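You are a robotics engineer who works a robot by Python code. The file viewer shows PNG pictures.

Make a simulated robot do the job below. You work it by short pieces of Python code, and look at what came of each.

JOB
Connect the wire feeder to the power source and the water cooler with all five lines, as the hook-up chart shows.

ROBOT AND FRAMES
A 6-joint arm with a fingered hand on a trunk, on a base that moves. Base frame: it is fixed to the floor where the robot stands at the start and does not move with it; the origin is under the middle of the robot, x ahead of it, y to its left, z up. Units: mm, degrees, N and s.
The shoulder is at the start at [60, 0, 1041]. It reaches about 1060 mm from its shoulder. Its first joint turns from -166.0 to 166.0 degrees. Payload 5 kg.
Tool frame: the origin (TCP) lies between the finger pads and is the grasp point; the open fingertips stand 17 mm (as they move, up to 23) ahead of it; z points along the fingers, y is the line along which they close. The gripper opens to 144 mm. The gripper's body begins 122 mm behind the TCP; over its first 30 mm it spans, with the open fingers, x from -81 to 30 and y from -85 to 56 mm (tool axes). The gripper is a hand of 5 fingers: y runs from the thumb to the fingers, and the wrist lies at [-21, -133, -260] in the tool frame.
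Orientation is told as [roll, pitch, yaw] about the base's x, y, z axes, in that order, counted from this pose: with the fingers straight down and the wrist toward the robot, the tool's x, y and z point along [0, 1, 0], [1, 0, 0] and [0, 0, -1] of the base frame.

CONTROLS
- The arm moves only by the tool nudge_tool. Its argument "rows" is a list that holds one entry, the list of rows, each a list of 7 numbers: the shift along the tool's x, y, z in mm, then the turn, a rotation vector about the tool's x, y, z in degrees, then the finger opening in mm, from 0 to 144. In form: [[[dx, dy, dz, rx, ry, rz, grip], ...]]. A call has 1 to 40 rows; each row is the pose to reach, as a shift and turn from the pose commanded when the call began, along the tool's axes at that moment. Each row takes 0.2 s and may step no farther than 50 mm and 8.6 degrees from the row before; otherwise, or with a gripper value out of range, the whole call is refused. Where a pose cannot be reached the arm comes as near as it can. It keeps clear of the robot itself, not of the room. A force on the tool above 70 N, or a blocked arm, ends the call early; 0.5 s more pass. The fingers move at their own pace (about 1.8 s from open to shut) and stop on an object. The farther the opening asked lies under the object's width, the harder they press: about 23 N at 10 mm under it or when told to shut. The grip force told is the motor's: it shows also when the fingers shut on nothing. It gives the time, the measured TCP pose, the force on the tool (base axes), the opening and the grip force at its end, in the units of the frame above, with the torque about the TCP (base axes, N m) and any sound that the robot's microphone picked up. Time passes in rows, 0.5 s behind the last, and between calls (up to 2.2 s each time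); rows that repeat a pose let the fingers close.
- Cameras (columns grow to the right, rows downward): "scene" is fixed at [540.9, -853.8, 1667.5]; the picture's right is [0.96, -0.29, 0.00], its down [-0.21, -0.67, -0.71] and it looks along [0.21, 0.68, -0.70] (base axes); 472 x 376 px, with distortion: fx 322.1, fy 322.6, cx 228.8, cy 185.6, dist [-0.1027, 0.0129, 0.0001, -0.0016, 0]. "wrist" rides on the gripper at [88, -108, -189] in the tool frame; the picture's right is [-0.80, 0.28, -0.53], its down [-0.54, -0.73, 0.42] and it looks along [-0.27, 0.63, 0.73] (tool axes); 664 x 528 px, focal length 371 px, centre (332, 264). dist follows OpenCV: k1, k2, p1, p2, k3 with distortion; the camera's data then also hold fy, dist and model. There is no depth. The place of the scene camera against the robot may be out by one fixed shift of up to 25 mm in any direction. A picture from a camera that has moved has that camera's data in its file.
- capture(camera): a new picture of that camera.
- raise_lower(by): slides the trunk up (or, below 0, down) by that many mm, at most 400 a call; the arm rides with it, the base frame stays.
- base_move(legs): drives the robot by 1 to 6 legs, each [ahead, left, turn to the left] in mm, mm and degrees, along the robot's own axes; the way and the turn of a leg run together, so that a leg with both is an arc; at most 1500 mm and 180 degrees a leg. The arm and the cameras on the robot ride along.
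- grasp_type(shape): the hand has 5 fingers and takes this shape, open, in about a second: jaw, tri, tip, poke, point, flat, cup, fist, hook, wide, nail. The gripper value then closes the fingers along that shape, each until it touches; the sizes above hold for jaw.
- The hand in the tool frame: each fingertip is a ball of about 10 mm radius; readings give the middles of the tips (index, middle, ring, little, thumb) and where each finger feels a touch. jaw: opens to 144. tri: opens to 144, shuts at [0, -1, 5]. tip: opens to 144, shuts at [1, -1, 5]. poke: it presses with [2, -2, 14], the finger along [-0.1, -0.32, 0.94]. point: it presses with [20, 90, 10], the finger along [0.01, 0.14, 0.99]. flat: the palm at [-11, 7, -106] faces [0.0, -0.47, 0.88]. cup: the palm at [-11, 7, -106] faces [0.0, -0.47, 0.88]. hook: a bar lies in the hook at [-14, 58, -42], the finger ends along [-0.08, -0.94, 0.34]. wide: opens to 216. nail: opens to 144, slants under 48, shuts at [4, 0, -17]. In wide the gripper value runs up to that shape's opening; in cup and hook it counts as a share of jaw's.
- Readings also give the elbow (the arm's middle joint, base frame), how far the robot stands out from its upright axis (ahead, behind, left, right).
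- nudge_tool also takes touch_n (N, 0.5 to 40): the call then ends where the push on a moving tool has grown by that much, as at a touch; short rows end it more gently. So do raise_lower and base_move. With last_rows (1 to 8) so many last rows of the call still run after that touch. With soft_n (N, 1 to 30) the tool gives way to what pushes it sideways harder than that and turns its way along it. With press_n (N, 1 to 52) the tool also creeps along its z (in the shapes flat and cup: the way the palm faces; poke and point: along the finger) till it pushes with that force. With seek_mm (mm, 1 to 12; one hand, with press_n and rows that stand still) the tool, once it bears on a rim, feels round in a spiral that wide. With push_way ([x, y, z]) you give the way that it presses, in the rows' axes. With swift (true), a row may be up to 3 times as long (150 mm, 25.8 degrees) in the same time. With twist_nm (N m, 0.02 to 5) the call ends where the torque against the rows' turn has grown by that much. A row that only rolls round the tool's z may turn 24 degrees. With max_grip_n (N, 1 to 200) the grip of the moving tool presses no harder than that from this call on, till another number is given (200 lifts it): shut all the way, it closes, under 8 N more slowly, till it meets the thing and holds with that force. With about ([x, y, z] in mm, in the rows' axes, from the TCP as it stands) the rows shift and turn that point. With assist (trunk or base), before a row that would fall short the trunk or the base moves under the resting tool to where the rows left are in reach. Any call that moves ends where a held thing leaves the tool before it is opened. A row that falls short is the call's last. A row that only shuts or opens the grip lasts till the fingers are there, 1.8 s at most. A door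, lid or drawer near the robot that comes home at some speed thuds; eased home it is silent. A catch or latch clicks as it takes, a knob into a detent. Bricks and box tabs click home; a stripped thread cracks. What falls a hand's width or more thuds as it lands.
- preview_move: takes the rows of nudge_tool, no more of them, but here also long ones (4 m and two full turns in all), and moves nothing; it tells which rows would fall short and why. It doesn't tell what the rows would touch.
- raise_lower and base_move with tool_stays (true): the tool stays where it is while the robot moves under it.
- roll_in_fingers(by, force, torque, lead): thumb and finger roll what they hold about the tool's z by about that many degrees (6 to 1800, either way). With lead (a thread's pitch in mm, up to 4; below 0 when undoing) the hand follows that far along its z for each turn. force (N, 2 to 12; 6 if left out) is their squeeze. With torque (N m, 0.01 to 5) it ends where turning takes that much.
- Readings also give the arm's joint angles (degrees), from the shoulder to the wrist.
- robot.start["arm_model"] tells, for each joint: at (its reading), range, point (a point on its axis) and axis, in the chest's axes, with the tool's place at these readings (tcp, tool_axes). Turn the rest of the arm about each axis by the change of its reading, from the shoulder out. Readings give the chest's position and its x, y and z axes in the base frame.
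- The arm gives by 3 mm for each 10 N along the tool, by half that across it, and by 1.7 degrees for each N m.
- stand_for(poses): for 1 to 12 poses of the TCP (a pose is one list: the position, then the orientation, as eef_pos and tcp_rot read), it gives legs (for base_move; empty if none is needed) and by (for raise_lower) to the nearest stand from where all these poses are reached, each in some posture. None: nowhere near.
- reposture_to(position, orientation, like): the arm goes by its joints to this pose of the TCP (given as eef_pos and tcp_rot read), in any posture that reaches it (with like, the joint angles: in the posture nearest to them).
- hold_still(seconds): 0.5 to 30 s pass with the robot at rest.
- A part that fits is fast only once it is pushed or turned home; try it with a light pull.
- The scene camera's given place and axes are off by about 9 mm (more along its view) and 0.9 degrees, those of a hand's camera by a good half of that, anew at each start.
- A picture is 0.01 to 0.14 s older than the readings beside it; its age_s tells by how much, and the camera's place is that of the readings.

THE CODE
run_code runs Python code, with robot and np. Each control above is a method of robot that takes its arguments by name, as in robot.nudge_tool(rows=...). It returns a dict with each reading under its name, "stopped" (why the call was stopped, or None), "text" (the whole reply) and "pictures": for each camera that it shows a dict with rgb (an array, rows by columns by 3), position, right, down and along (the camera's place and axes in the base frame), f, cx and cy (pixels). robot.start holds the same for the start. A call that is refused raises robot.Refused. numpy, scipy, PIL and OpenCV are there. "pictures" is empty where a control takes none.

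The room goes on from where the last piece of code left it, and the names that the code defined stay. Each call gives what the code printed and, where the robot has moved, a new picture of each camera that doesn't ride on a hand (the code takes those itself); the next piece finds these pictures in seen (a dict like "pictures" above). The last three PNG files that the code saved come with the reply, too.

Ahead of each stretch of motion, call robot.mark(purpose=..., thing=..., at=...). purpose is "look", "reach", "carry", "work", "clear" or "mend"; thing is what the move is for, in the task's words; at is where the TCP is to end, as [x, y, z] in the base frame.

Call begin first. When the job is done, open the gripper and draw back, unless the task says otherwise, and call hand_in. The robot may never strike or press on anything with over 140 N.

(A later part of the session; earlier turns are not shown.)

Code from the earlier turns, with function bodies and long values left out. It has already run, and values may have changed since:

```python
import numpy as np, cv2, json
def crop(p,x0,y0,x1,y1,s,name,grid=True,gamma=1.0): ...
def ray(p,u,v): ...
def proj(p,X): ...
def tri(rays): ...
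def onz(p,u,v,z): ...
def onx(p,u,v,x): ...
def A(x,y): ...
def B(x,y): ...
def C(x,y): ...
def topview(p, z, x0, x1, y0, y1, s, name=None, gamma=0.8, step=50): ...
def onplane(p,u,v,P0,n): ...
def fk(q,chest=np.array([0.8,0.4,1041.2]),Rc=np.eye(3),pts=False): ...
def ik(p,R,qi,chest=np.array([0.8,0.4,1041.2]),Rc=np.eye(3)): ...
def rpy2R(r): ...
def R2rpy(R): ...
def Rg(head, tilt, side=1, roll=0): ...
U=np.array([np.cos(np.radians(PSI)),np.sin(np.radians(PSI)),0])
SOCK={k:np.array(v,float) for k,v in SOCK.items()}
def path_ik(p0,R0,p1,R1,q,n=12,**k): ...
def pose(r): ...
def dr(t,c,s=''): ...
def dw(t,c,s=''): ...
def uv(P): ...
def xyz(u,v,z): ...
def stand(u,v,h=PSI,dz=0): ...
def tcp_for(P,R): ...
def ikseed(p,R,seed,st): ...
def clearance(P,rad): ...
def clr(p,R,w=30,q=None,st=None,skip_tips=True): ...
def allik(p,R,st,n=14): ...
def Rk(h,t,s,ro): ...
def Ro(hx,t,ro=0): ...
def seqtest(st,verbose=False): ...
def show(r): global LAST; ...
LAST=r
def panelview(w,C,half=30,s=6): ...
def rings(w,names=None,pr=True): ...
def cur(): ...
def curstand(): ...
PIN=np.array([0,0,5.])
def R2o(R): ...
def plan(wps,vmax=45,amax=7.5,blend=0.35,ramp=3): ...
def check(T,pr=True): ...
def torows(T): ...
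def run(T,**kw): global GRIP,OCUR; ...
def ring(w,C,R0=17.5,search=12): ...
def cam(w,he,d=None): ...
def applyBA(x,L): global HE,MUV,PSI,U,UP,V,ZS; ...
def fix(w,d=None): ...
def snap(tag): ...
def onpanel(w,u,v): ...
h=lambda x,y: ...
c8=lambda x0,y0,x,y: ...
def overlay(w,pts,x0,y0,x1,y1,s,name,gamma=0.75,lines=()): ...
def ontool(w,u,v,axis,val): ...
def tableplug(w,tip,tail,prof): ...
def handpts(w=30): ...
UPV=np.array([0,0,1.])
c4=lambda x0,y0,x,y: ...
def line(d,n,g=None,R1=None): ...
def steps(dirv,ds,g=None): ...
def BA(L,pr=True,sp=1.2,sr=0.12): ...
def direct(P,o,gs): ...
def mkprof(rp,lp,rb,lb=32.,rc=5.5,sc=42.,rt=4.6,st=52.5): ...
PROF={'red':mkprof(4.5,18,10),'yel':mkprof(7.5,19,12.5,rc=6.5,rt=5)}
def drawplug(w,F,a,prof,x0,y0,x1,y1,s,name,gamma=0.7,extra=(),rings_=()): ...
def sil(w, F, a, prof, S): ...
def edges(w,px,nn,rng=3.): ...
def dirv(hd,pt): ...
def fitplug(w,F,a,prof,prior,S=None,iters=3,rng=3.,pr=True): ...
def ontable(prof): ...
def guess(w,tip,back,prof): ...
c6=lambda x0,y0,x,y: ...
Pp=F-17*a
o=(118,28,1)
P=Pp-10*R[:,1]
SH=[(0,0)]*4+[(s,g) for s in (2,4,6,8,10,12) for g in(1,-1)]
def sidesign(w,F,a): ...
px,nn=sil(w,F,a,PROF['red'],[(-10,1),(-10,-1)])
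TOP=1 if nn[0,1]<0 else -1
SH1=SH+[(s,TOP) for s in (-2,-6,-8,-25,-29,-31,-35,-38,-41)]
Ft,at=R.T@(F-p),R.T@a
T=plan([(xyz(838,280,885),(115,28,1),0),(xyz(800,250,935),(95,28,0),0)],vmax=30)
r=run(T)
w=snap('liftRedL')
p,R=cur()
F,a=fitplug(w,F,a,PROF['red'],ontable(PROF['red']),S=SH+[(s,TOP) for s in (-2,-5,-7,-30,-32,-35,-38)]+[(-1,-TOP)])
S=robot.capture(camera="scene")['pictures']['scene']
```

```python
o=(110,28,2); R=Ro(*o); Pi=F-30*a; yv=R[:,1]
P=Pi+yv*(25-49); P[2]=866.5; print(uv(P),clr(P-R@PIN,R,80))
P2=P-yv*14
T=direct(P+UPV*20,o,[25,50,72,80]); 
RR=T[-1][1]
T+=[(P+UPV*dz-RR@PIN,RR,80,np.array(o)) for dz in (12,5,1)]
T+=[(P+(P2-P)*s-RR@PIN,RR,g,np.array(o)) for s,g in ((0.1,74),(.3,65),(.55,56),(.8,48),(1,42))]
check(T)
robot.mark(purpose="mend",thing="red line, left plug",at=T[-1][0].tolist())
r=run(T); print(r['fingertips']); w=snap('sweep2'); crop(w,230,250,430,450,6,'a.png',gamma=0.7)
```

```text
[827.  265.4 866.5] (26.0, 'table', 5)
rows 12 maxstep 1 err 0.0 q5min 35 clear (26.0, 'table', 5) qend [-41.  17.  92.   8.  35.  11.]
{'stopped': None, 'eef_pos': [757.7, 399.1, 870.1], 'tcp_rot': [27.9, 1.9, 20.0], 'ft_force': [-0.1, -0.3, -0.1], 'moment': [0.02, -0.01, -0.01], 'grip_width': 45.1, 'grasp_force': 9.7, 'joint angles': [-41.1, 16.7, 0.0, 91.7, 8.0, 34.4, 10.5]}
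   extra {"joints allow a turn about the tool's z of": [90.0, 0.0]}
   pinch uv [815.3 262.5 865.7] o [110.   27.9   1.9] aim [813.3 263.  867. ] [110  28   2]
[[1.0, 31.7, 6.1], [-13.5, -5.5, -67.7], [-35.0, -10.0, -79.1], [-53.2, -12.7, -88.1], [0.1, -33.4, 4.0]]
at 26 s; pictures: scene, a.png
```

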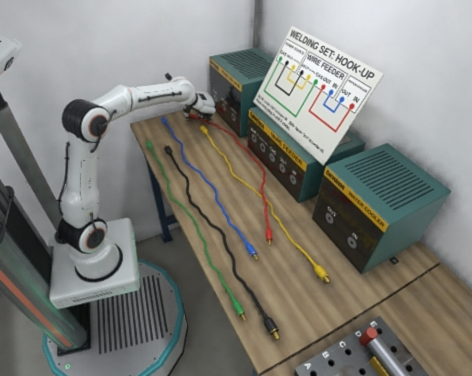

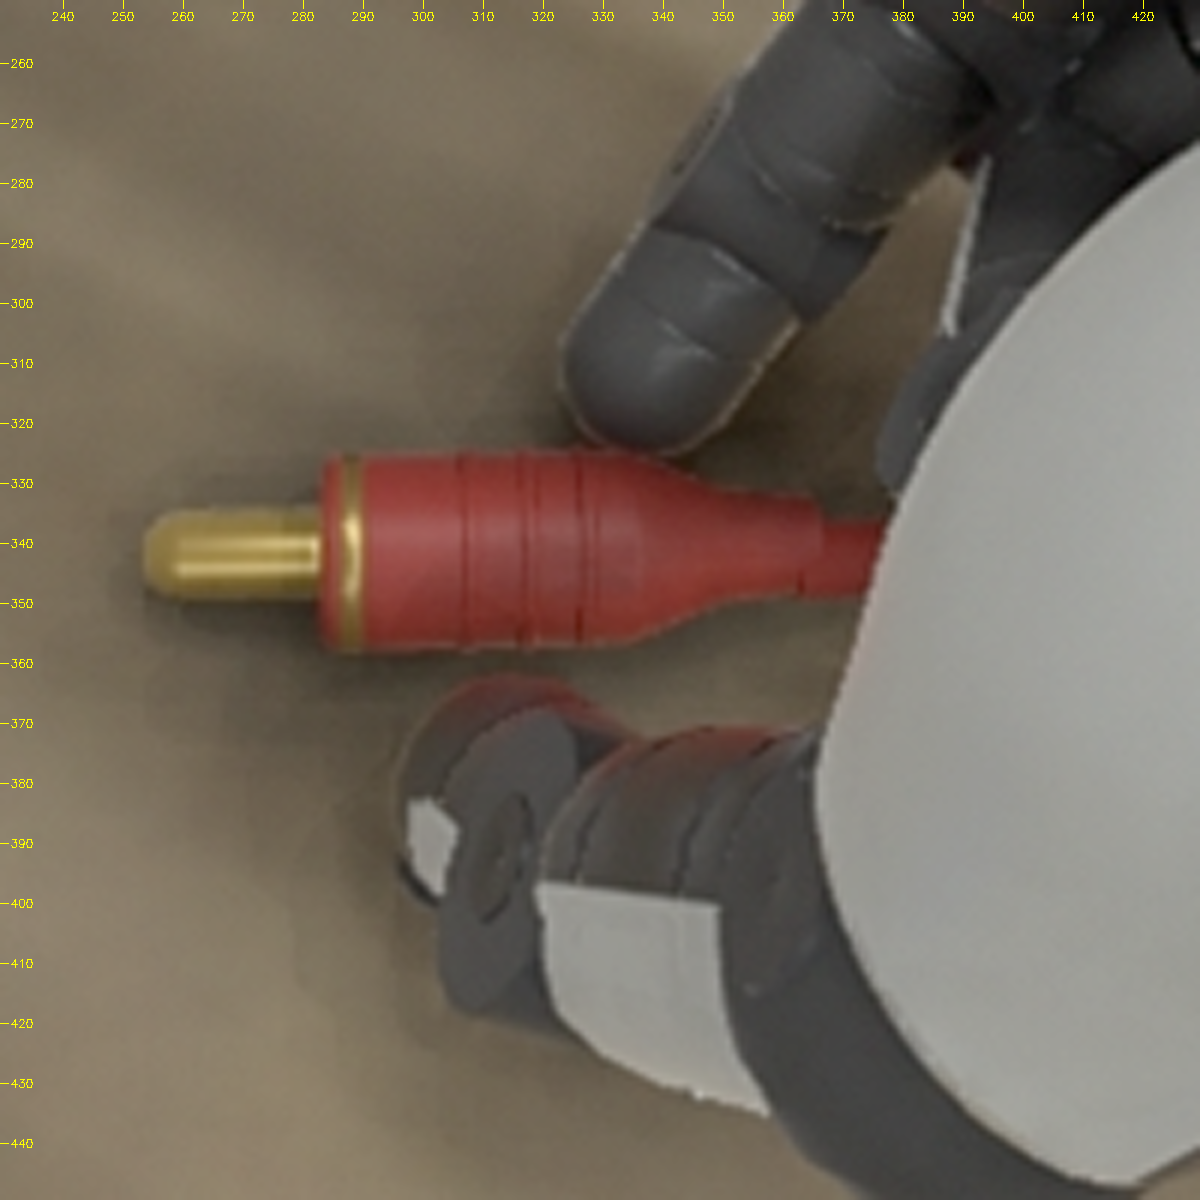

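```python
F,a=guess(w,c6(230,250,143,552),c6(230,250,820,545),PROF['red']); F,a=fitplug(w,F,a,PROF['red'],ontable(PROF['red']))
p,R=cur(); print('tool F',R.T@(F-p),'a',np.round(R.T@a,3).tolist())
drawplug(w,F,a,PROF['red'],245,295,385,385,9,'a.png',extra=[p+R@np.array(t) for t in np.array(LAST['fingertips'])[[0,4]]])
Pp=F-17*a; print(uv(Pp))
for hh in (120,125,128):
    for t in (22,28):
        for ro in (8,11):
            R=Ro(hh,t,ro); P=Pp+2.5*UPV; H=handpts(30); c=clearance(P-R@PIN+H[:,:3]@R.T,H[:,3]); H[[0,4],3]=-50; c2=clearance(P-R@PIN+H[:,:3]@R.T,H[:,3]); print(hh,t,ro,np.round(c['PS'],0),np.round(c2['table'],0))
rr=robot.capture(camera="wrist"); print({k:v for k,v in rr.items() if k!='pictures'})
```

```text
fit front [805.7 287.8 860.6] head 130.4 pitch 0.0 n 30 med res px 0.46
tool F [21.1 -4.9 22.1] a [0.823, -0.349, 0.449]
[814.3 273.2 860.6]
120 22 8 [23. 14.] [19.  5.]
120 22 11 [18. 14.] [17.  5.]
120 28 8 [20. 14.] [18.  5.]
120 28 11 [15. 14.] [16.  5.]
125 22 8 [19. 14.] [19.  5.]
125 22 11 [14. 14.] [17.  5.]
125 28 8 [15. 14.] [18.  5.]
125 28 11 [10. 14.] [16.  5.]
128 22 8 [16. 15.] [19.  5.]
128 22 11 [11. 14.] [17.  5.]
128 28 8 [12. 14.] [18.  5.]
128 28 11 [ 7. 14.] [16.  5.]
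{'stopped': None, 'text': 'taken', 'taken': ''}
at 26 s; pictures: a.png
```

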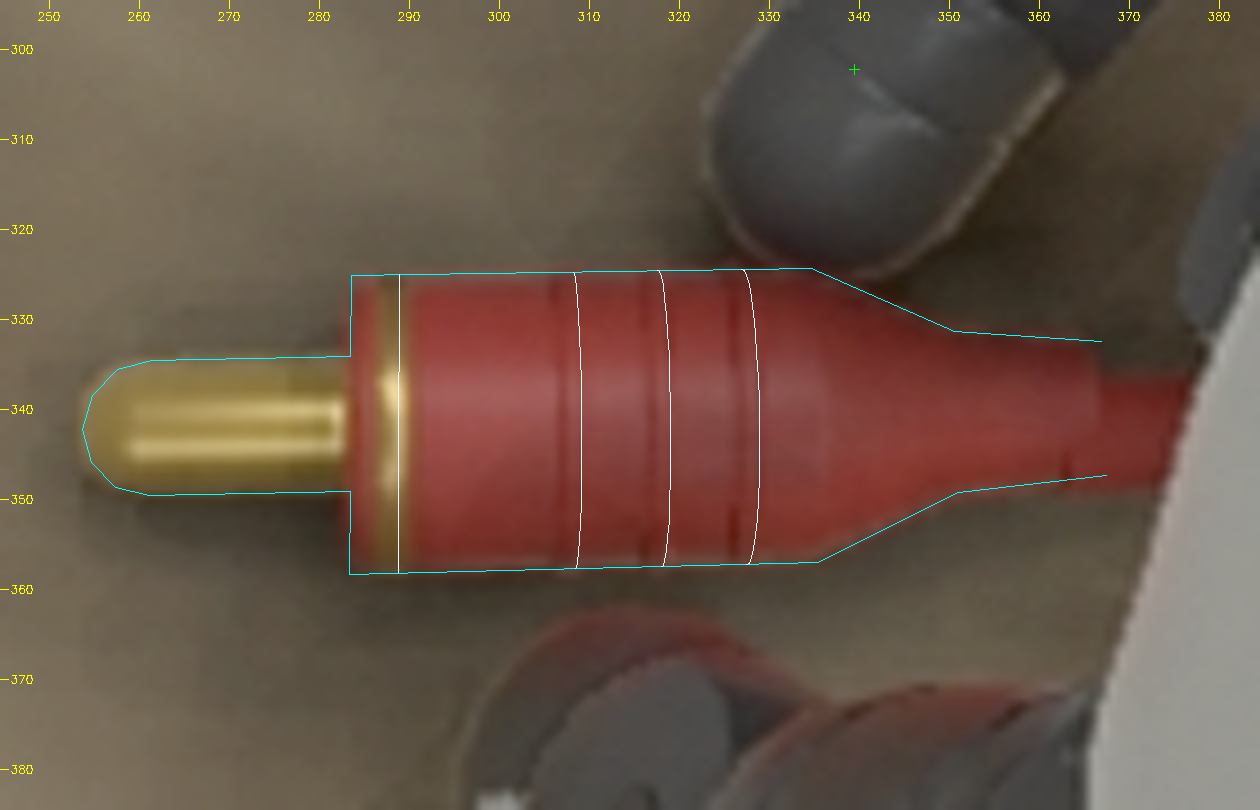

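```python
o=(129,25,9); P=Pp.copy(); P[2]=867.0
T=direct(P,o,[42,42,42,38,30,28]); check(T)
r=run(T); print(r['fingertips'])
w=snap('align'); crop(w,250,290,410,420,8,'a.png',gamma=0.7)
r=run(steps(-UPV,np.arange(1,11)*1.0),touch_n=3); print(r['fingertips'])
w=snap('down'); crop(w,250,290,410,420,8,'b.png',gamma=0.7)
```

```text
rows 6 maxstep 7 err 0.0 q5min 38 clear (12.0, 'PS', 14) qend [-38.  29.  71.  10.  61. -18.]
{'stopped': None, 'eef_pos': [754.3, 410.7, 872.5], 'tcp_rot': [25.1, 9.0, 38.9], 'ft_force': [-0.3, 0.1, -0.2], 'moment': [0.0, -0.04, -0.03], 'grip_width': 28.5, 'grasp_force': 0.1, 'joint angles': [-38.3, 28.4, 0.0, 72.0, 9.7, 60.8, -18.0]}
   extra {"joints allow a turn about the tool's z of": [70.0, -70.0]}
   pinch uv [812.9 273.8 868. ] o [128.9  25.1   9. ] aim [814.3 273.2 867. ] [129.  25.   9.]
[[1.2, 22.4, 5.4], [-11.4, -5.1, -67.2], [-35.0, -10.0, -79.1], [-51.6, -13.0, -87.9], [-0.3, -24.4, 3.8]]
{'stopped': "stopped in row 5: the force on the tool changed by as much as was asked; the commanded pose now lies on the row's line, as far along as the tool got", 'eef_pos': [754.1, 411.8, 870.9], 'tcp_rot': [25.1, 8.8, 38.8], 'ft_force': [-1.8, 0.6, 1.6], 'moment': [0.03, -0.02, -0.02], 'grip_width': 27.5, 'grasp_force': 0.1, 'joint angles': [-38.3, 28.4, 0.0, 72.2, 9.9, 60.4, -17.9]}
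   extra {'touch': [[-8.0, 24.1, 16.4], None, None, None, None], "joints allow a turn about the tool's z of": [70.0, -70.0], 'stopped in row 5': "the force on the tool changed by as much as was asked; the commanded pose now lies on the row's line, as far along as the tool got"}
   pinch uv [812.9 274.9 866.4] o [128.8  25.1   8.8] aim [812.9 273.8 858. ] [128.9  25.1   9. ]
[[-0.6, 22.8, 5.6], [-11.4, -5.1, -67.2], [-34.4, -9.9, -78.4], [-50.7, -11.5, -88.9], [-0.3, -24.4, 3.8]]
at 29 s; pictures: scene, a.png, b.png
```

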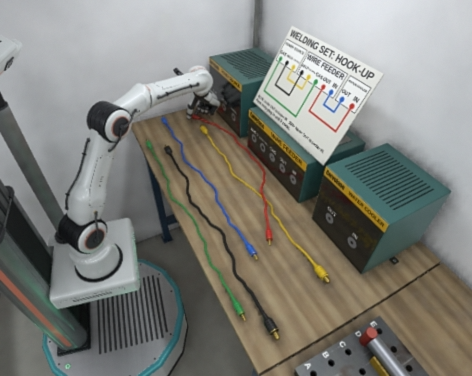

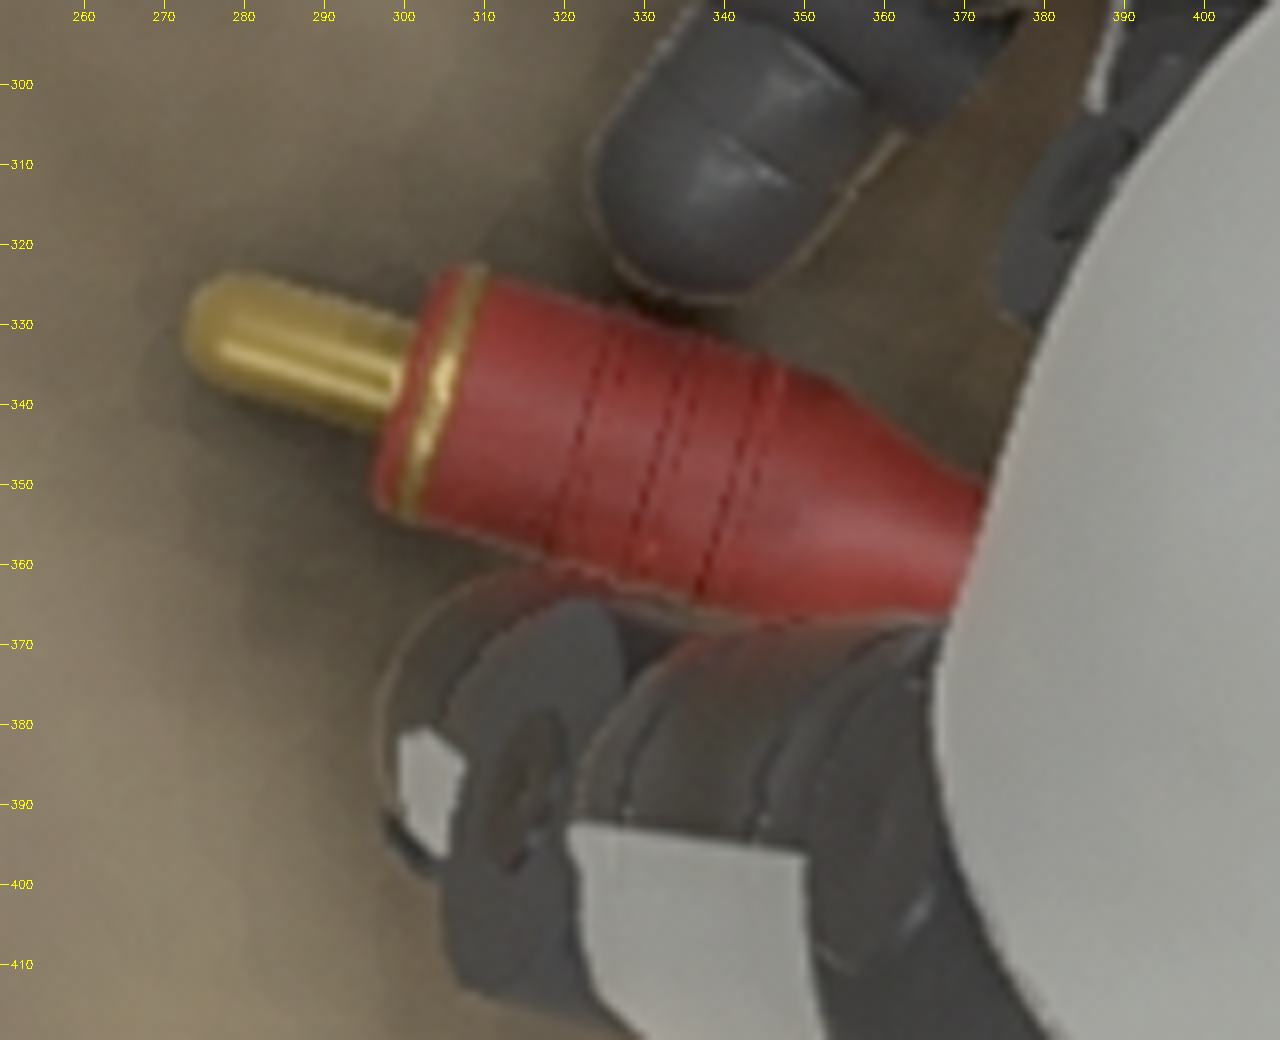

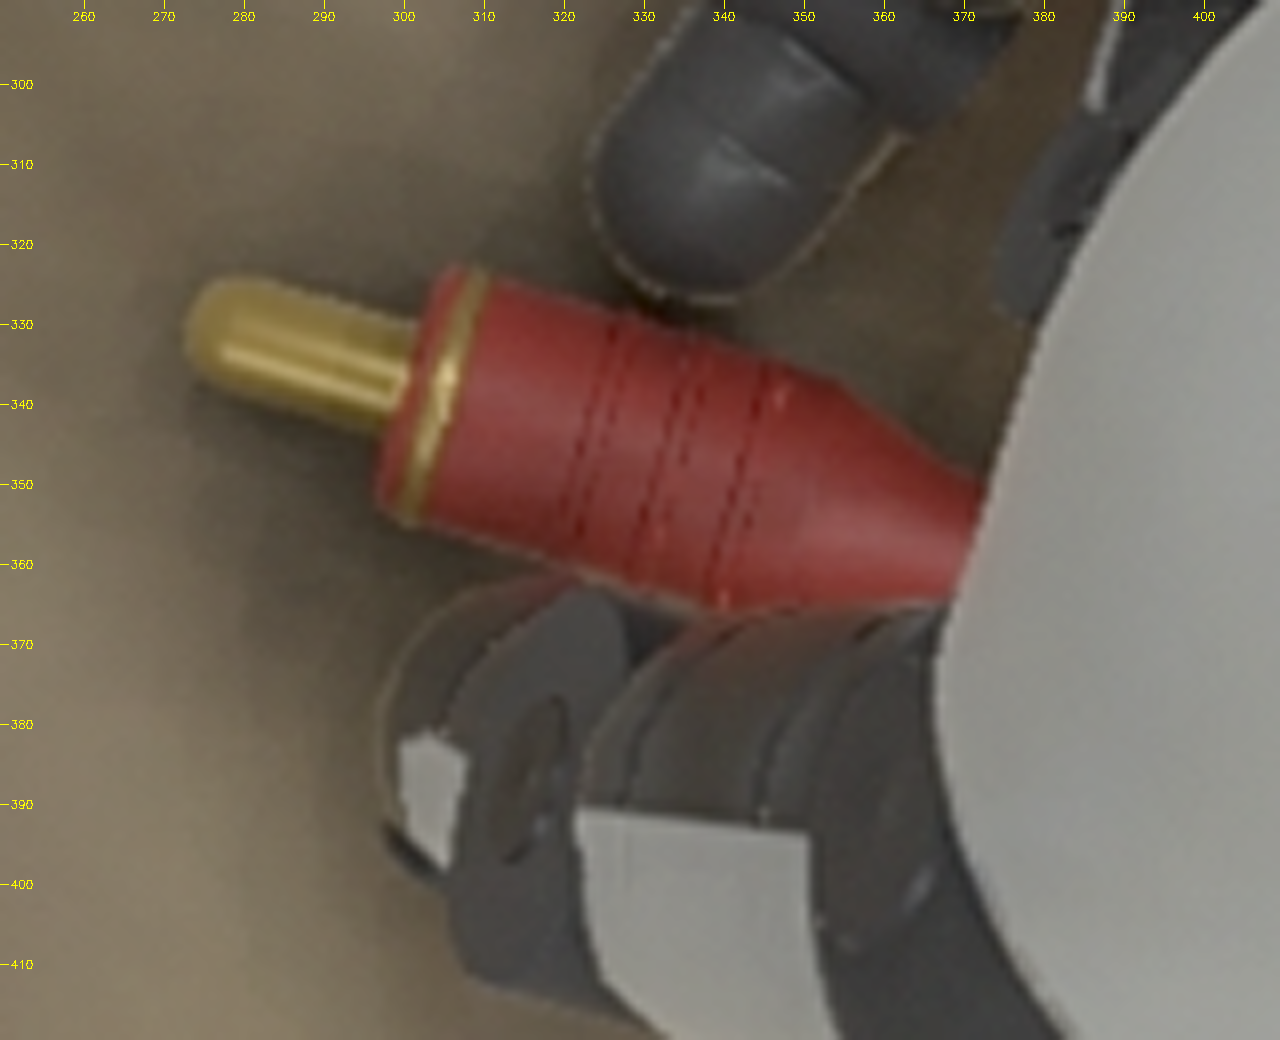

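```python
p,R=cur(); print('table z',(p+R@np.array([-8,24.1,16.4]))[2])
F,a=guess(w,c8(250,290,185,328),c8(250,290,900,520),PROF['red']); F,a=fitplug(w,F,a,PROF['red'],ontable(PROF['red']),S=SH1)
Pp=F-17*a; o=(np.degrees(np.arctan2(a[1],a[0])),25,3.5); P=Pp.copy(); P[2]=864.5; print(uv(P),o)
T=direct(P,o,[28,28]); check(T); r=run(T)
def still(gs):
    return [[[0,0,0,0,0,0,float(g)] for g in gs]]
def down_t(): return (cur()[1].T@(-UPV)).tolist()
r=robot.nudge_tool(rows=still([28,28,28,28,0,0,0]),press_n=3,push_way=down_t(),max_grip_n=7); GRIP=0; show(r); print(r['fingertips']); p,R=cur(); print(uv(p+R@PIN))
w=snap('grip2'); crop(w,250,290,410,420,8,'a.png',gamma=0.7)
```

```text
table z 849.1828899419742
fit front [805.2 289.1 860.6] head 130.3 pitch -0.0 n 25 med res px 0.30
[813.8 274.4 864.5] (np.float64(130.28975907982476), 25, 3.5)
rows 2 maxstep 4 err 0.0 q5min 52 clear (16.0, 'PS', 15) qend [-38.  26.  78.  17.  52. -23.]
{'stopped': None, 'eef_pos': [755.7, 410.1, 869.6], 'tcp_rot': [25.0, 3.8, 40.6], 'ft_force': [-0.3, -0.2, 2.1], 'moment': [-0.03, -0.06, -0.01], 'grip_width': 27.4, 'grasp_force': 0.1, 'joint angles': [-37.9, 25.6, 0.0, 77.9, 16.7, 53.2, -23.5]}
   extra {'touch': [[-8.6, 24.0, 15.4], None, None, None, None], "joints allow a turn about the tool's z of": [80.0, -80.0]}
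   pinch uv [814.5 273.1 865.1] o [130.6  25.    3.8] aim [813.8 274.4 864.5] [130.3  25.    3.5]
{'stopped': None, 'eef_pos': [755.6, 410.3, 867.6], 'tcp_rot': [25.1, 3.9, 40.6], 'ft_force': [-0.5, 1.1, 2.3], 'moment': [-0.01, 0.01, -0.01], 'grip_width': 15.7, 'grasp_force': 7.4, 'joint angles': [-37.9, 25.7, 0.0, 77.9, 16.7, 53.2, -23.5]}
   extra {'mean force': [0.57, 0.04, 2.67], 'touch': [[-0.6, 10.9, 8.2], None, None, None, [-0.1, -9.8, 6.3]], "joints allow a turn about the tool's z of": [80.0, -80.0]}
[[0.9, 16.3, 6.8], [-12.1, -4.9, -80.1], [-35.7, -8.7, -89.4], [-51.9, -9.3, -97.0], [-0.1, -19.1, 3.5]]
[814.4 273.3 863.1]
at 32 s; pictures: scene, a.png
```

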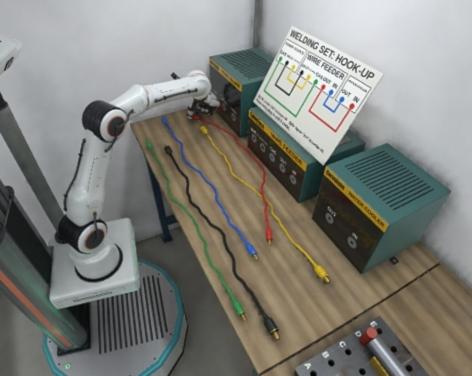

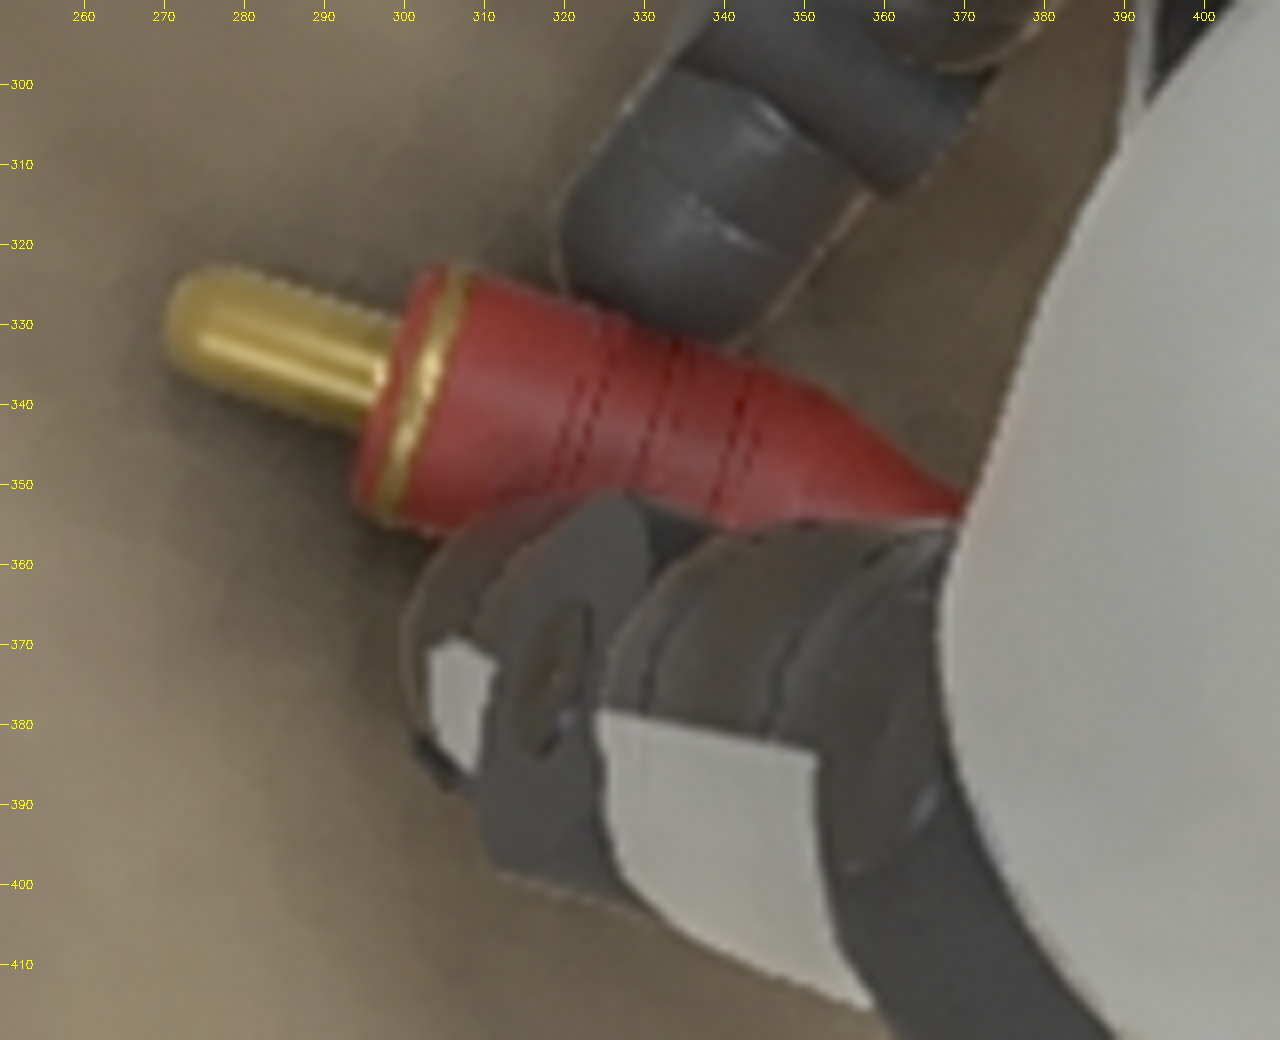

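```python
F,a=fitplug(w,F,a,PROF['red'],ontable(PROF['red']),S=SH1)
p,R=cur(); Ft,at=R.T@(F-p),R.T@a; print('tool F',Ft,'a',np.round(at,3).tolist(),'axis at s=-17',Ft-17*at)
robot.mark(purpose="carry",thing="red line, left plug to wire feeder OUT",at=(SOCK['fOUT']-17*U).tolist())
r=run(steps(UPV,[3,9,17,25,33,40])); print(r['fingertips'])
w=snap('lift2'); p,R=cur(); drawplug(w,p+R@Ft,R@at,PROF['red'],255,295,395,395,9,'a.png')
```

```text
fit front [804.8 289.2 860.6] head 131.0 pitch -0.0 n 25 med res px 0.34
tool F [15.8 -0.  15.2] a [0.905, -0.006, 0.425] axis at s=-17 [0.4 0.1 7.9]
{'stopped': 'stopped in row 6: the held thing left the tool; the commanded pose is now the measured one', 'eef_pos': [755.6, 410.1, 901.5], 'tcp_rot': [25.1, 3.9, 40.6], 'ft_force': [-0.8, -0.3, 0.9], 'moment': [0.01, 0.03, -0.01], 'grip_width': 5.7, 'grasp_force': 0.0, 'joint angles': [-37.9, 25.2, 0.0, 73.8, 13.2, 58.0, -21.8]}
   extra {"joints allow a turn about the tool's z of": [70.0, -70.0], 'stopped in row 6': 'the held thing left the tool; the commanded pose is now the measured one'}
   pinch uv [814.4 273.1 897. ] o [130.6  25.1   3.9] aim [814.4 273.3 903.1] [130.6  25.1   3.9]
[[2.6, 12.3, 5.4], [-12.5, -6.3, -66.6], [-35.0, -9.7, -77.9], [-52.1, -11.8, -88.4], [-0.1, -14.5, 4.1]]
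at 34 s; pictures: scene, a.png
```

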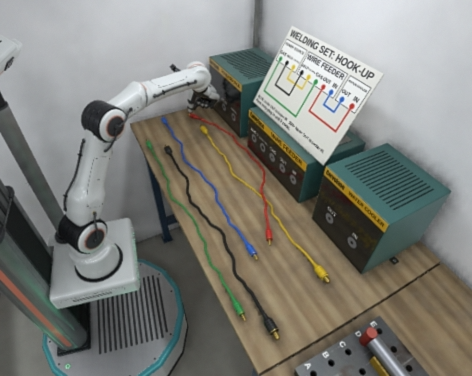

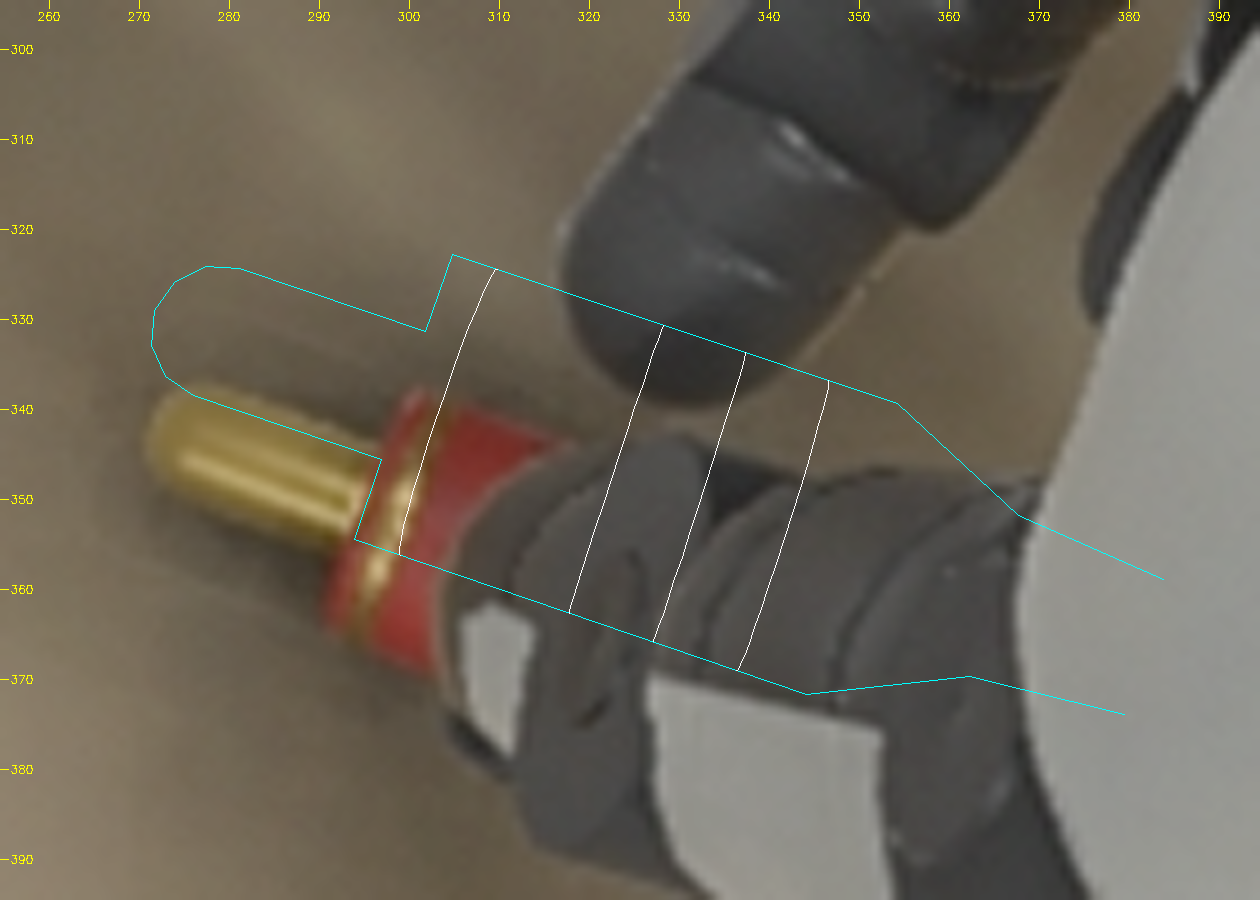

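```python
F0=F.copy()
F,a=guess(w,(270.5,343),(305,357),PROF['red'])
F,a=fitplug(w,F,a,PROF['red'],ontable(PROF['red']),S=SH+[(s,TOP) for s in (-1,-2,-5,-7,-9)]+[(s,-TOP) for s in (-1,-2,-5)]); print(F-F0)
robot.mark(purpose="mend",thing="red line, left plug",at=(F-17*a).tolist())
r=robot.grasp_type(shape="nail"); show(r); print(r['fingertips']); GRIP=r['grip_width']
w=snap('nail'); crop(w,200,200,480,528,4,'a.png',gamma=0.7)
```

```text
fit front [807.6 293.4 860.6] head 126.9 pitch -0.0 n 24 med res px 0.60
[ 2.   4.6 -0. ]
{'stopped': None, 'eef_pos': [755.3, 410.2, 901.4], 'tcp_rot': [25.1, 3.9, 40.6], 'ft_force': [-0.4, 0.6, 0.1], 'moment': [0.01, -0.03, 0.02], 'grip_width': 132.4, 'grasp_force': 0.1, 'joint angles': [-37.9, 25.2, 0.0, 73.9, 13.2, 57.9, -21.8]}
[[0.6, 69.2, 7.2], [-12.7, -4.8, -66.8], [-35.0, -9.7, -77.9], [-52.1, -11.8, -88.4], [0.0, -79.3, 4.7]]
at 35 s; pictures: scene, a.png
```

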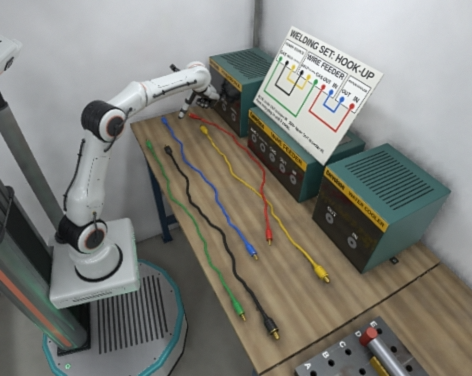

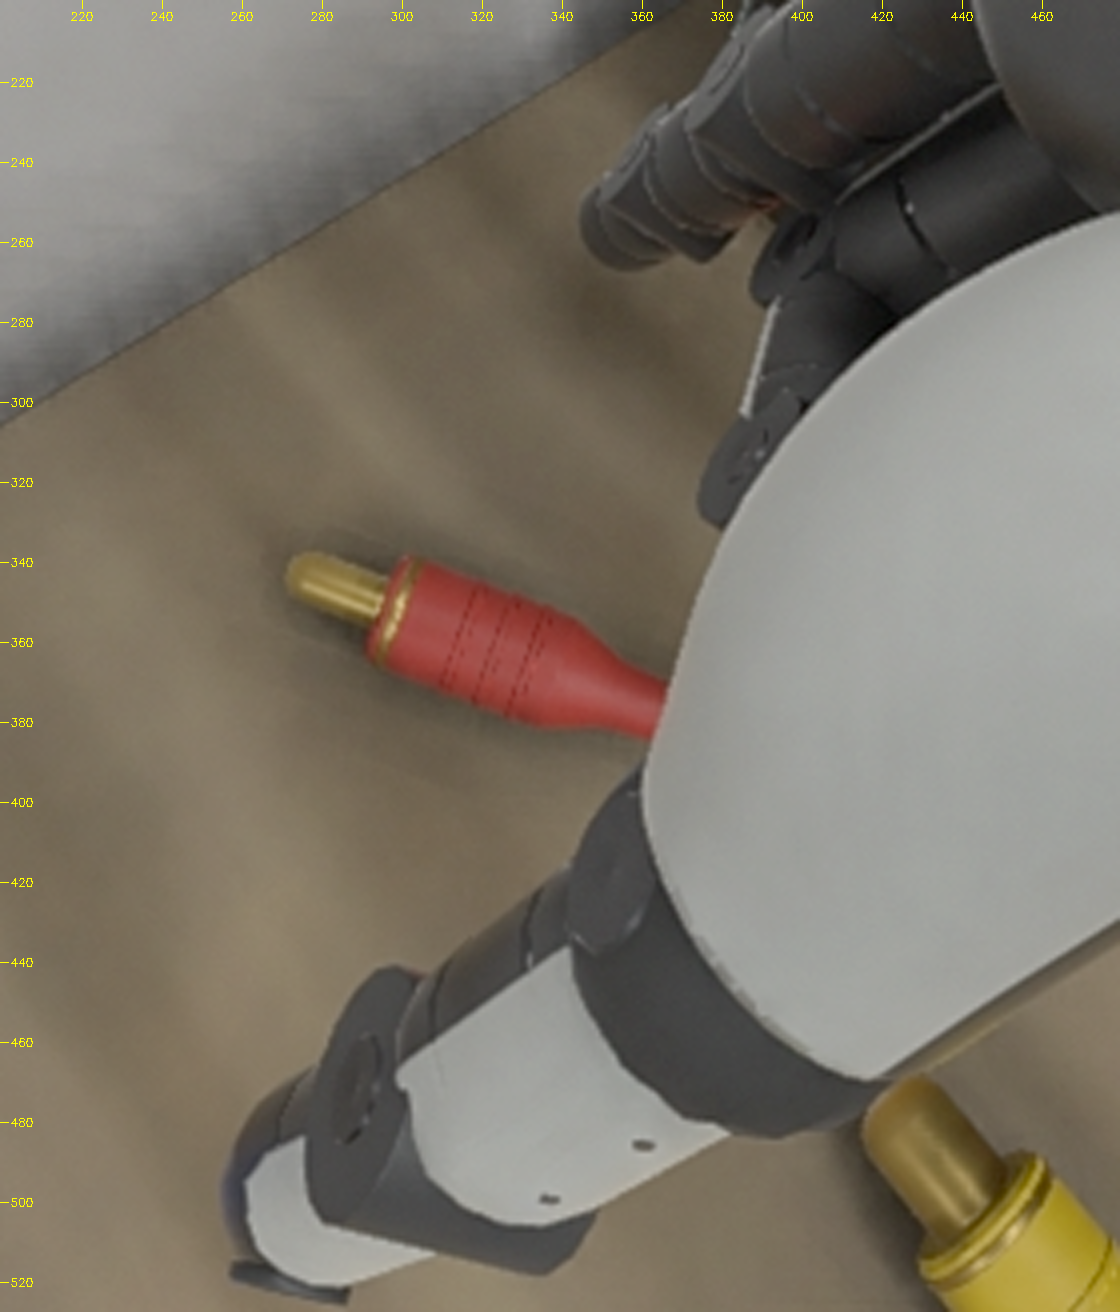

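```python
F,a=fitplug(w,F,a,PROF['red'],ontable(PROF['red'])); HD=np.degrees(np.arctan2(a[1],a[0]))
o=(HD,22,1); P=F-17*a; P[2]=890
T=direct(P,o,[110,85,60,40,31,31]); check(T)
r=run(T); print(r['fingertips']); w=snap('nail31'); crop(w,250,250,430,430,7,'a.png',gamma=0.6)
```

```text
fit front [807.5 293.4 860.6] head 128.4 pitch 0.0 n 30 med res px 0.47
rows 6 maxstep 1 err 0.0 q5min 50 clear (18.0, 'PS', 15) qend [-40.  23.  78.  11.  50. -17.]
{'stopped': None, 'eef_pos': [755.2, 416.1, 894.9], 'tcp_rot': [22.0, 0.8, 38.4], 'ft_force': [-0.5, 0.7, -0.2], 'moment': [-0.02, -0.03, 0.0], 'grip_width': 44.8, 'grasp_force': 1.8, 'joint angles': [-39.9, 22.7, 0.0, 78.4, 11.8, 49.9, -17.1]}
   extra {"joints allow a turn about the tool's z of": [80.0, -80.0]}
   pinch uv [815.5 279.  890.3] o [128.4  22.    0.8] aim [815.6 278.4 890. ] [128.4  22.    1. ]
[[2.4, 27.7, -16.2], [-12.7, -4.8, -66.8], [-35.0, -9.7, -77.9], [-52.1, -11.8, -88.4], [1.3, -36.8, -14.6]]
at 37 s; pictures: scene, a.png
```

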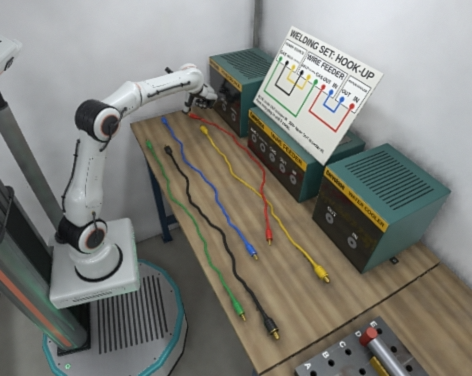

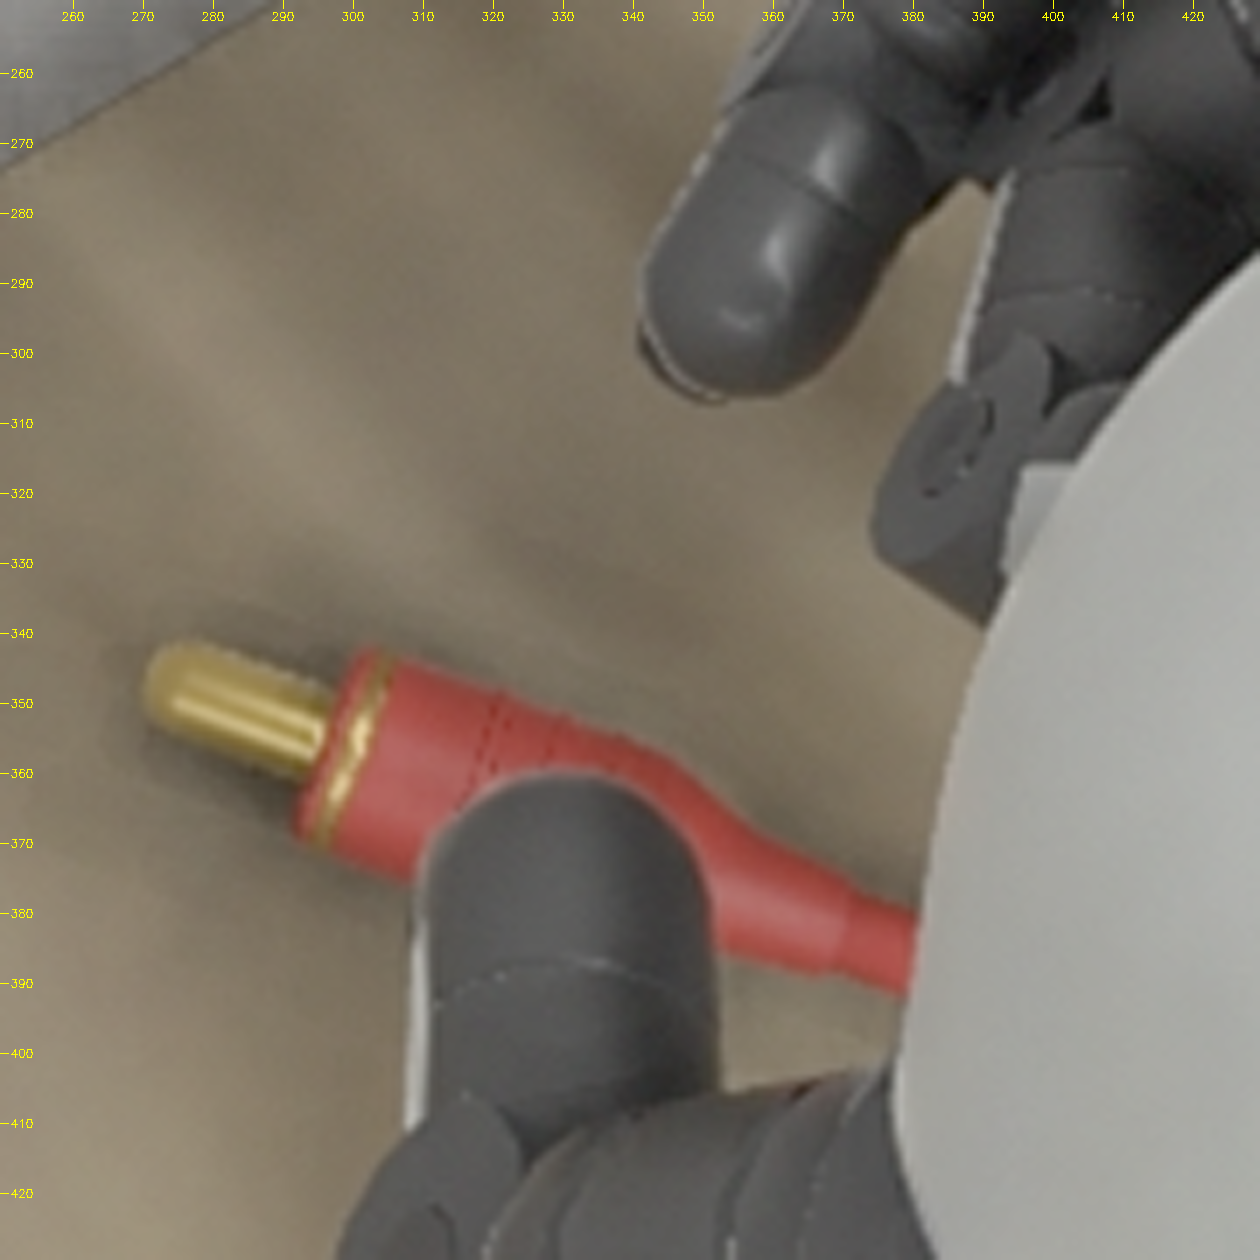

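```python
PIN=np.array([3,0,-16.])
def handpts(w=30):
    h=w/2+9
    return np.array([[2,-h,-15,10],[3,-h-20,-24,11],[3,-h*.5-45,-55,13],[5,-58,-100,28],[3,h,-16,10],[5,h+21,-27,10.5],[8,60,-50,10.5],[12,48,-100,14],
    [-15,47,-38,11],[-14,15,-32,11],[-39,44,-53,11],[-38,12,-52,10],[-62,33,-67,11],[-57,8,-68,10],[-20,25,-135,33],[-55,20,-125,27],[-20,-20,-165,42],[-21,-70,-177,45],[-21,-105,-223,50],[-21,-133,-260,65],[88,-108,-185,25]],float)
P=F-17*a; P[2]=872
T=direct(P,(HD,22,1),[31]*4); check(T); r=run(T); print(r['fingertips'])
r=run(steps(-UPV,np.arange(1,13)*1.4),touch_n=3); print(r['fingertips'])
w=snap('naildown'); crop(w,250,250,430,430,7,'a.png',gamma=0.6)
```

```text
rows 4 maxstep 1 err 0.0 q5min 45 clear (19.0, 'table', 1) qend [-40.  24.  82.  15.  45. -18.]
{'stopped': None, 'eef_pos': [753.0, 419.4, 856.8], 'tcp_rot': [22.0, 0.8, 38.5], 'ft_force': [0.7, -0.4, -1.0], 'moment': [0.01, 0.01, 0.01], 'grip_width': 31.5, 'grasp_force': 0.1, 'joint angles': [-40.3, 23.8, 0.0, 82.4, 15.7, 44.4, -18.5]}
   extra {"joints allow a turn about the tool's z of": [80.0, -90.0]}
   pinch uv [816.5 278.3 872.8] o [128.5  22.    0.8] aim [815.6 278.4 872. ] [128.4  22.    1. ]
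[[3.5, 26.2, -16.3], [-12.7, -4.8, -66.8], [-35.0, -9.7, -77.9], [-50.9, -12.2, -88.0], [2.5, -26.7, -17.1]]
{'stopped': "stopped in row 11: the force on the tool changed by as much as was asked; the commanded pose now lies on the row's line, as far along as the tool got", 'eef_pos': [753.5, 419.2, 845.4], 'tcp_rot': [22.0, 0.6, 38.3], 'ft_force': [0.4, 0.5, 1.8], 'moment': [0.03, -0.04, -0.02], 'grip_width': 31.2, 'grasp_force': 0.0, 'joint angles': [-40.3, 24.1, 0.0, 83.5, 16.9, 42.8, -19.0]}
   extra {'touch': [[-4.5, 19.3, -6.6], None, None, None, None], "joints allow a turn about the tool's z of": [80.0, -90.0], 'stopped in row 11': "the force on the tool changed by as much as was asked; the commanded pose now lies on the row's line, as far along as the tool got"}
   pinch uv [816.9 278.  861.4] o [128.3  22.    0.6] aim [816.5 278.3 856. ] [128.5  22.    0.8]
[[3.5, 26.2, -16.3], [-12.7, -4.8, -66.8], [-35.0, -9.7, -77.9], [-50.9, -12.2, -88.0], [2.5, -26.7, -17.1]]
at 41 s; pictures: scene, a.png
```

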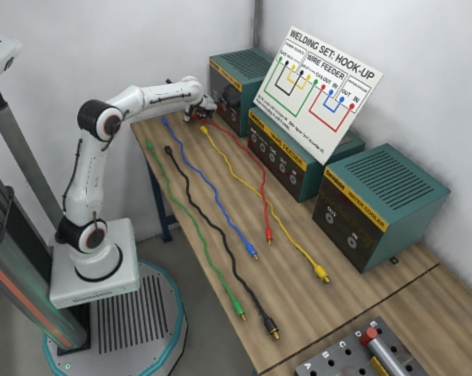

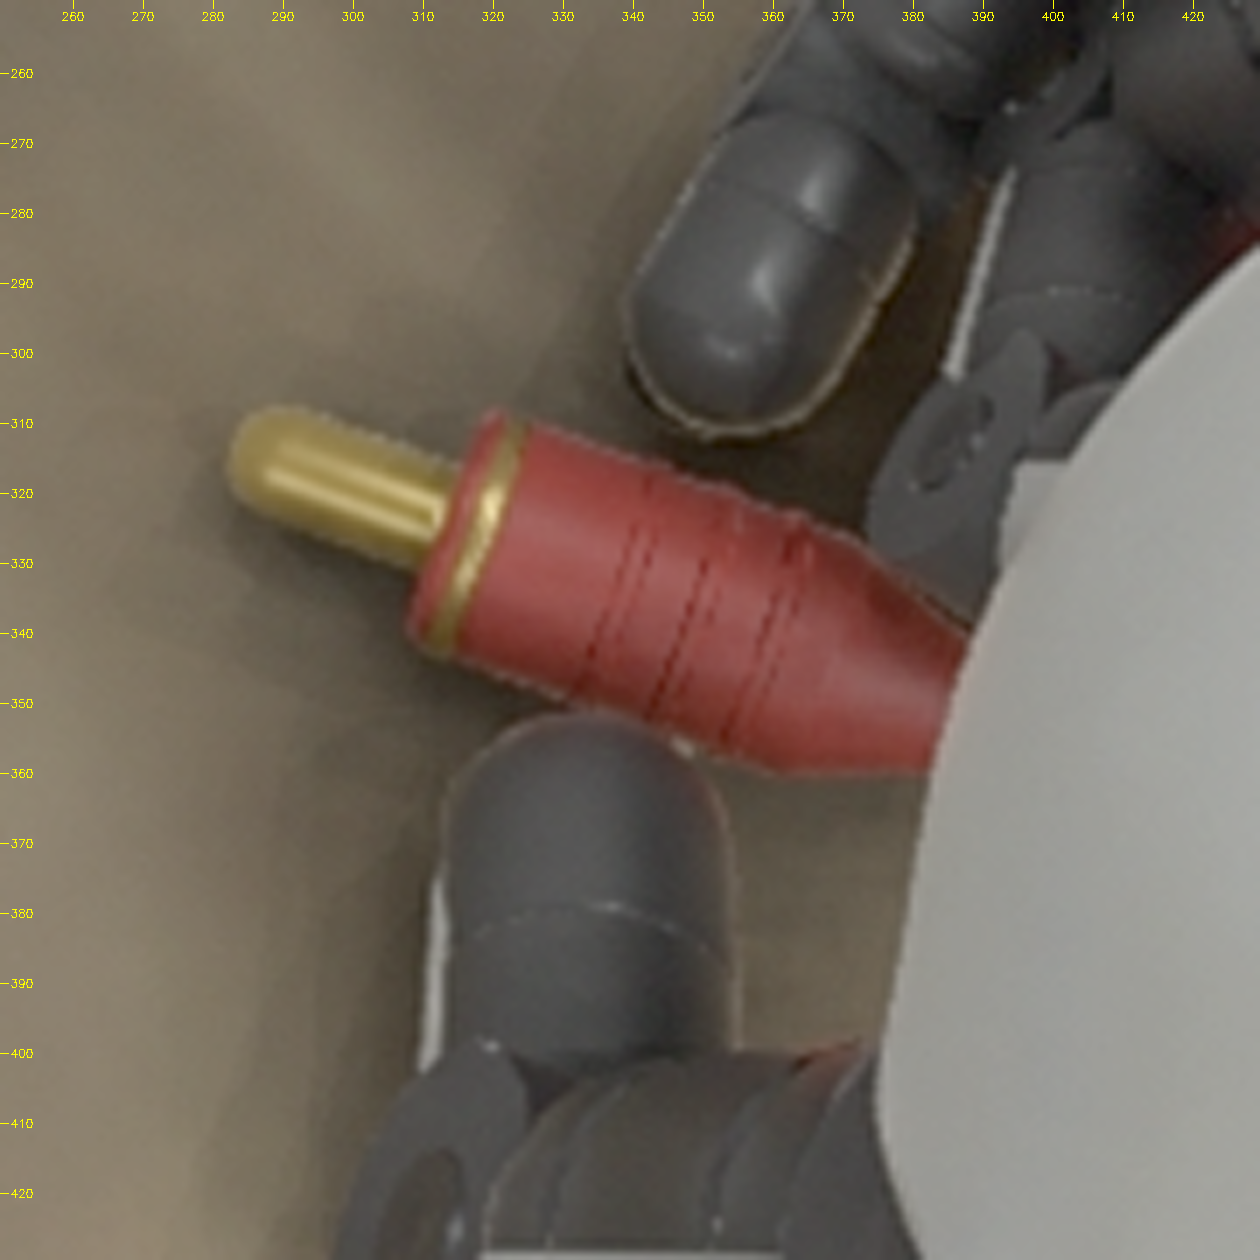

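```python
ZT=850.0
r=robot.nudge_tool(rows=still([0,0,0]),press_n=3,push_way=down_t(),max_grip_n=10); GRIP=0; show(r); print(r['fingertips']); p,R=cur(); print(uv(p+R@PIN))
w=snap('grip3')
F,a=fitplug(w,F,a,PROF['red'],ontable(PROF['red']),S=SH1,rng=4)
Ft,at=R.T@(F-p),R.T@a; print('tool F',Ft,'a',np.round(at,3).tolist(),'axis at s=-17',Ft-17*at)
drawplug(w,F,a,PROF['red'],265,280,405,380,9,'a.png')
robot.mark(purpose="carry",thing="red line, left plug to wire feeder OUT",at=(SOCK['fOUT']-17*U).tolist())
r=run(steps(UPV,[3,7,11])); print(r['fingertips'])
w=snap('lift3'); p,R=cur(); drawplug(w,p+R@Ft,R@at,PROF['red'],265,280,405,380,9,'b.png')
```

```text
{'stopped': None, 'eef_pos': [753.2, 419.1, 844.6], 'tcp_rot': [22.0, 0.6, 38.3], 'ft_force': [0.8, -0.1, 3.3], 'moment': [0.01, -0.04, -0.01], 'grip_width': 14.6, 'grasp_force': 10.2, 'joint angles': [-40.4, 24.2, 0.0, 83.6, 17.1, 42.6, -19.1]}
   extra {'mean force': [0.68, 0.06, 3.2], 'touch': [[3.5, 10.2, -14.8], None, None, None, [3.0, -11.2, -17.6]], "joints allow a turn about the tool's z of": [80.0, -90.0]}
[[4.4, 16.0, -15.5], [-11.6, -3.3, -82.8], [-34.8, -6.3, -93.4], [-52.2, -8.3, -100.0], [2.9, -20.2, -17.9]]
[816.6 278.  860.6]
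fit front [809.9 292.5 860. ] head 129.8 pitch -0.0 n 25 med res px 0.23
tool F [17.6  0.9 -9.5] a [0.927, -0.026, 0.375] axis at s=-17 [  1.8   1.4 -15.9]
{'stopped': None, 'eef_pos': [752.1, 419.0, 853.1], 'tcp_rot': [22.0, 0.8, 38.5], 'ft_force': [-0.1, 0.1, -0.7], 'moment': [-0.01, -0.01, -0.03], 'grip_width': 14.2, 'grasp_force': 4.6, 'joint angles': [-40.4, 23.8, 0.0, 82.7, 15.9, 44.0, -18.4]}
   extra {'touch': [[3.9, 9.5, -16.0], None, None, None, [3.1, -10.6, -15.4]], "joints allow a turn about the tool's z of": [80.0, -90.0]}
   pinch uv [815.6 278.1 869.1] o [128.5  22.    0.8] aim [816.6 278.  871.6] [128.3  22.    0.6]
[[4.4, 16.0, -15.5], [-12.0, -4.1, -80.7], [-35.4, -7.4, -91.4], [-51.8, -8.9, -97.8], [2.9, -20.2, -17.9]]
at 45 s; pictures: scene, a.png, b.png
```

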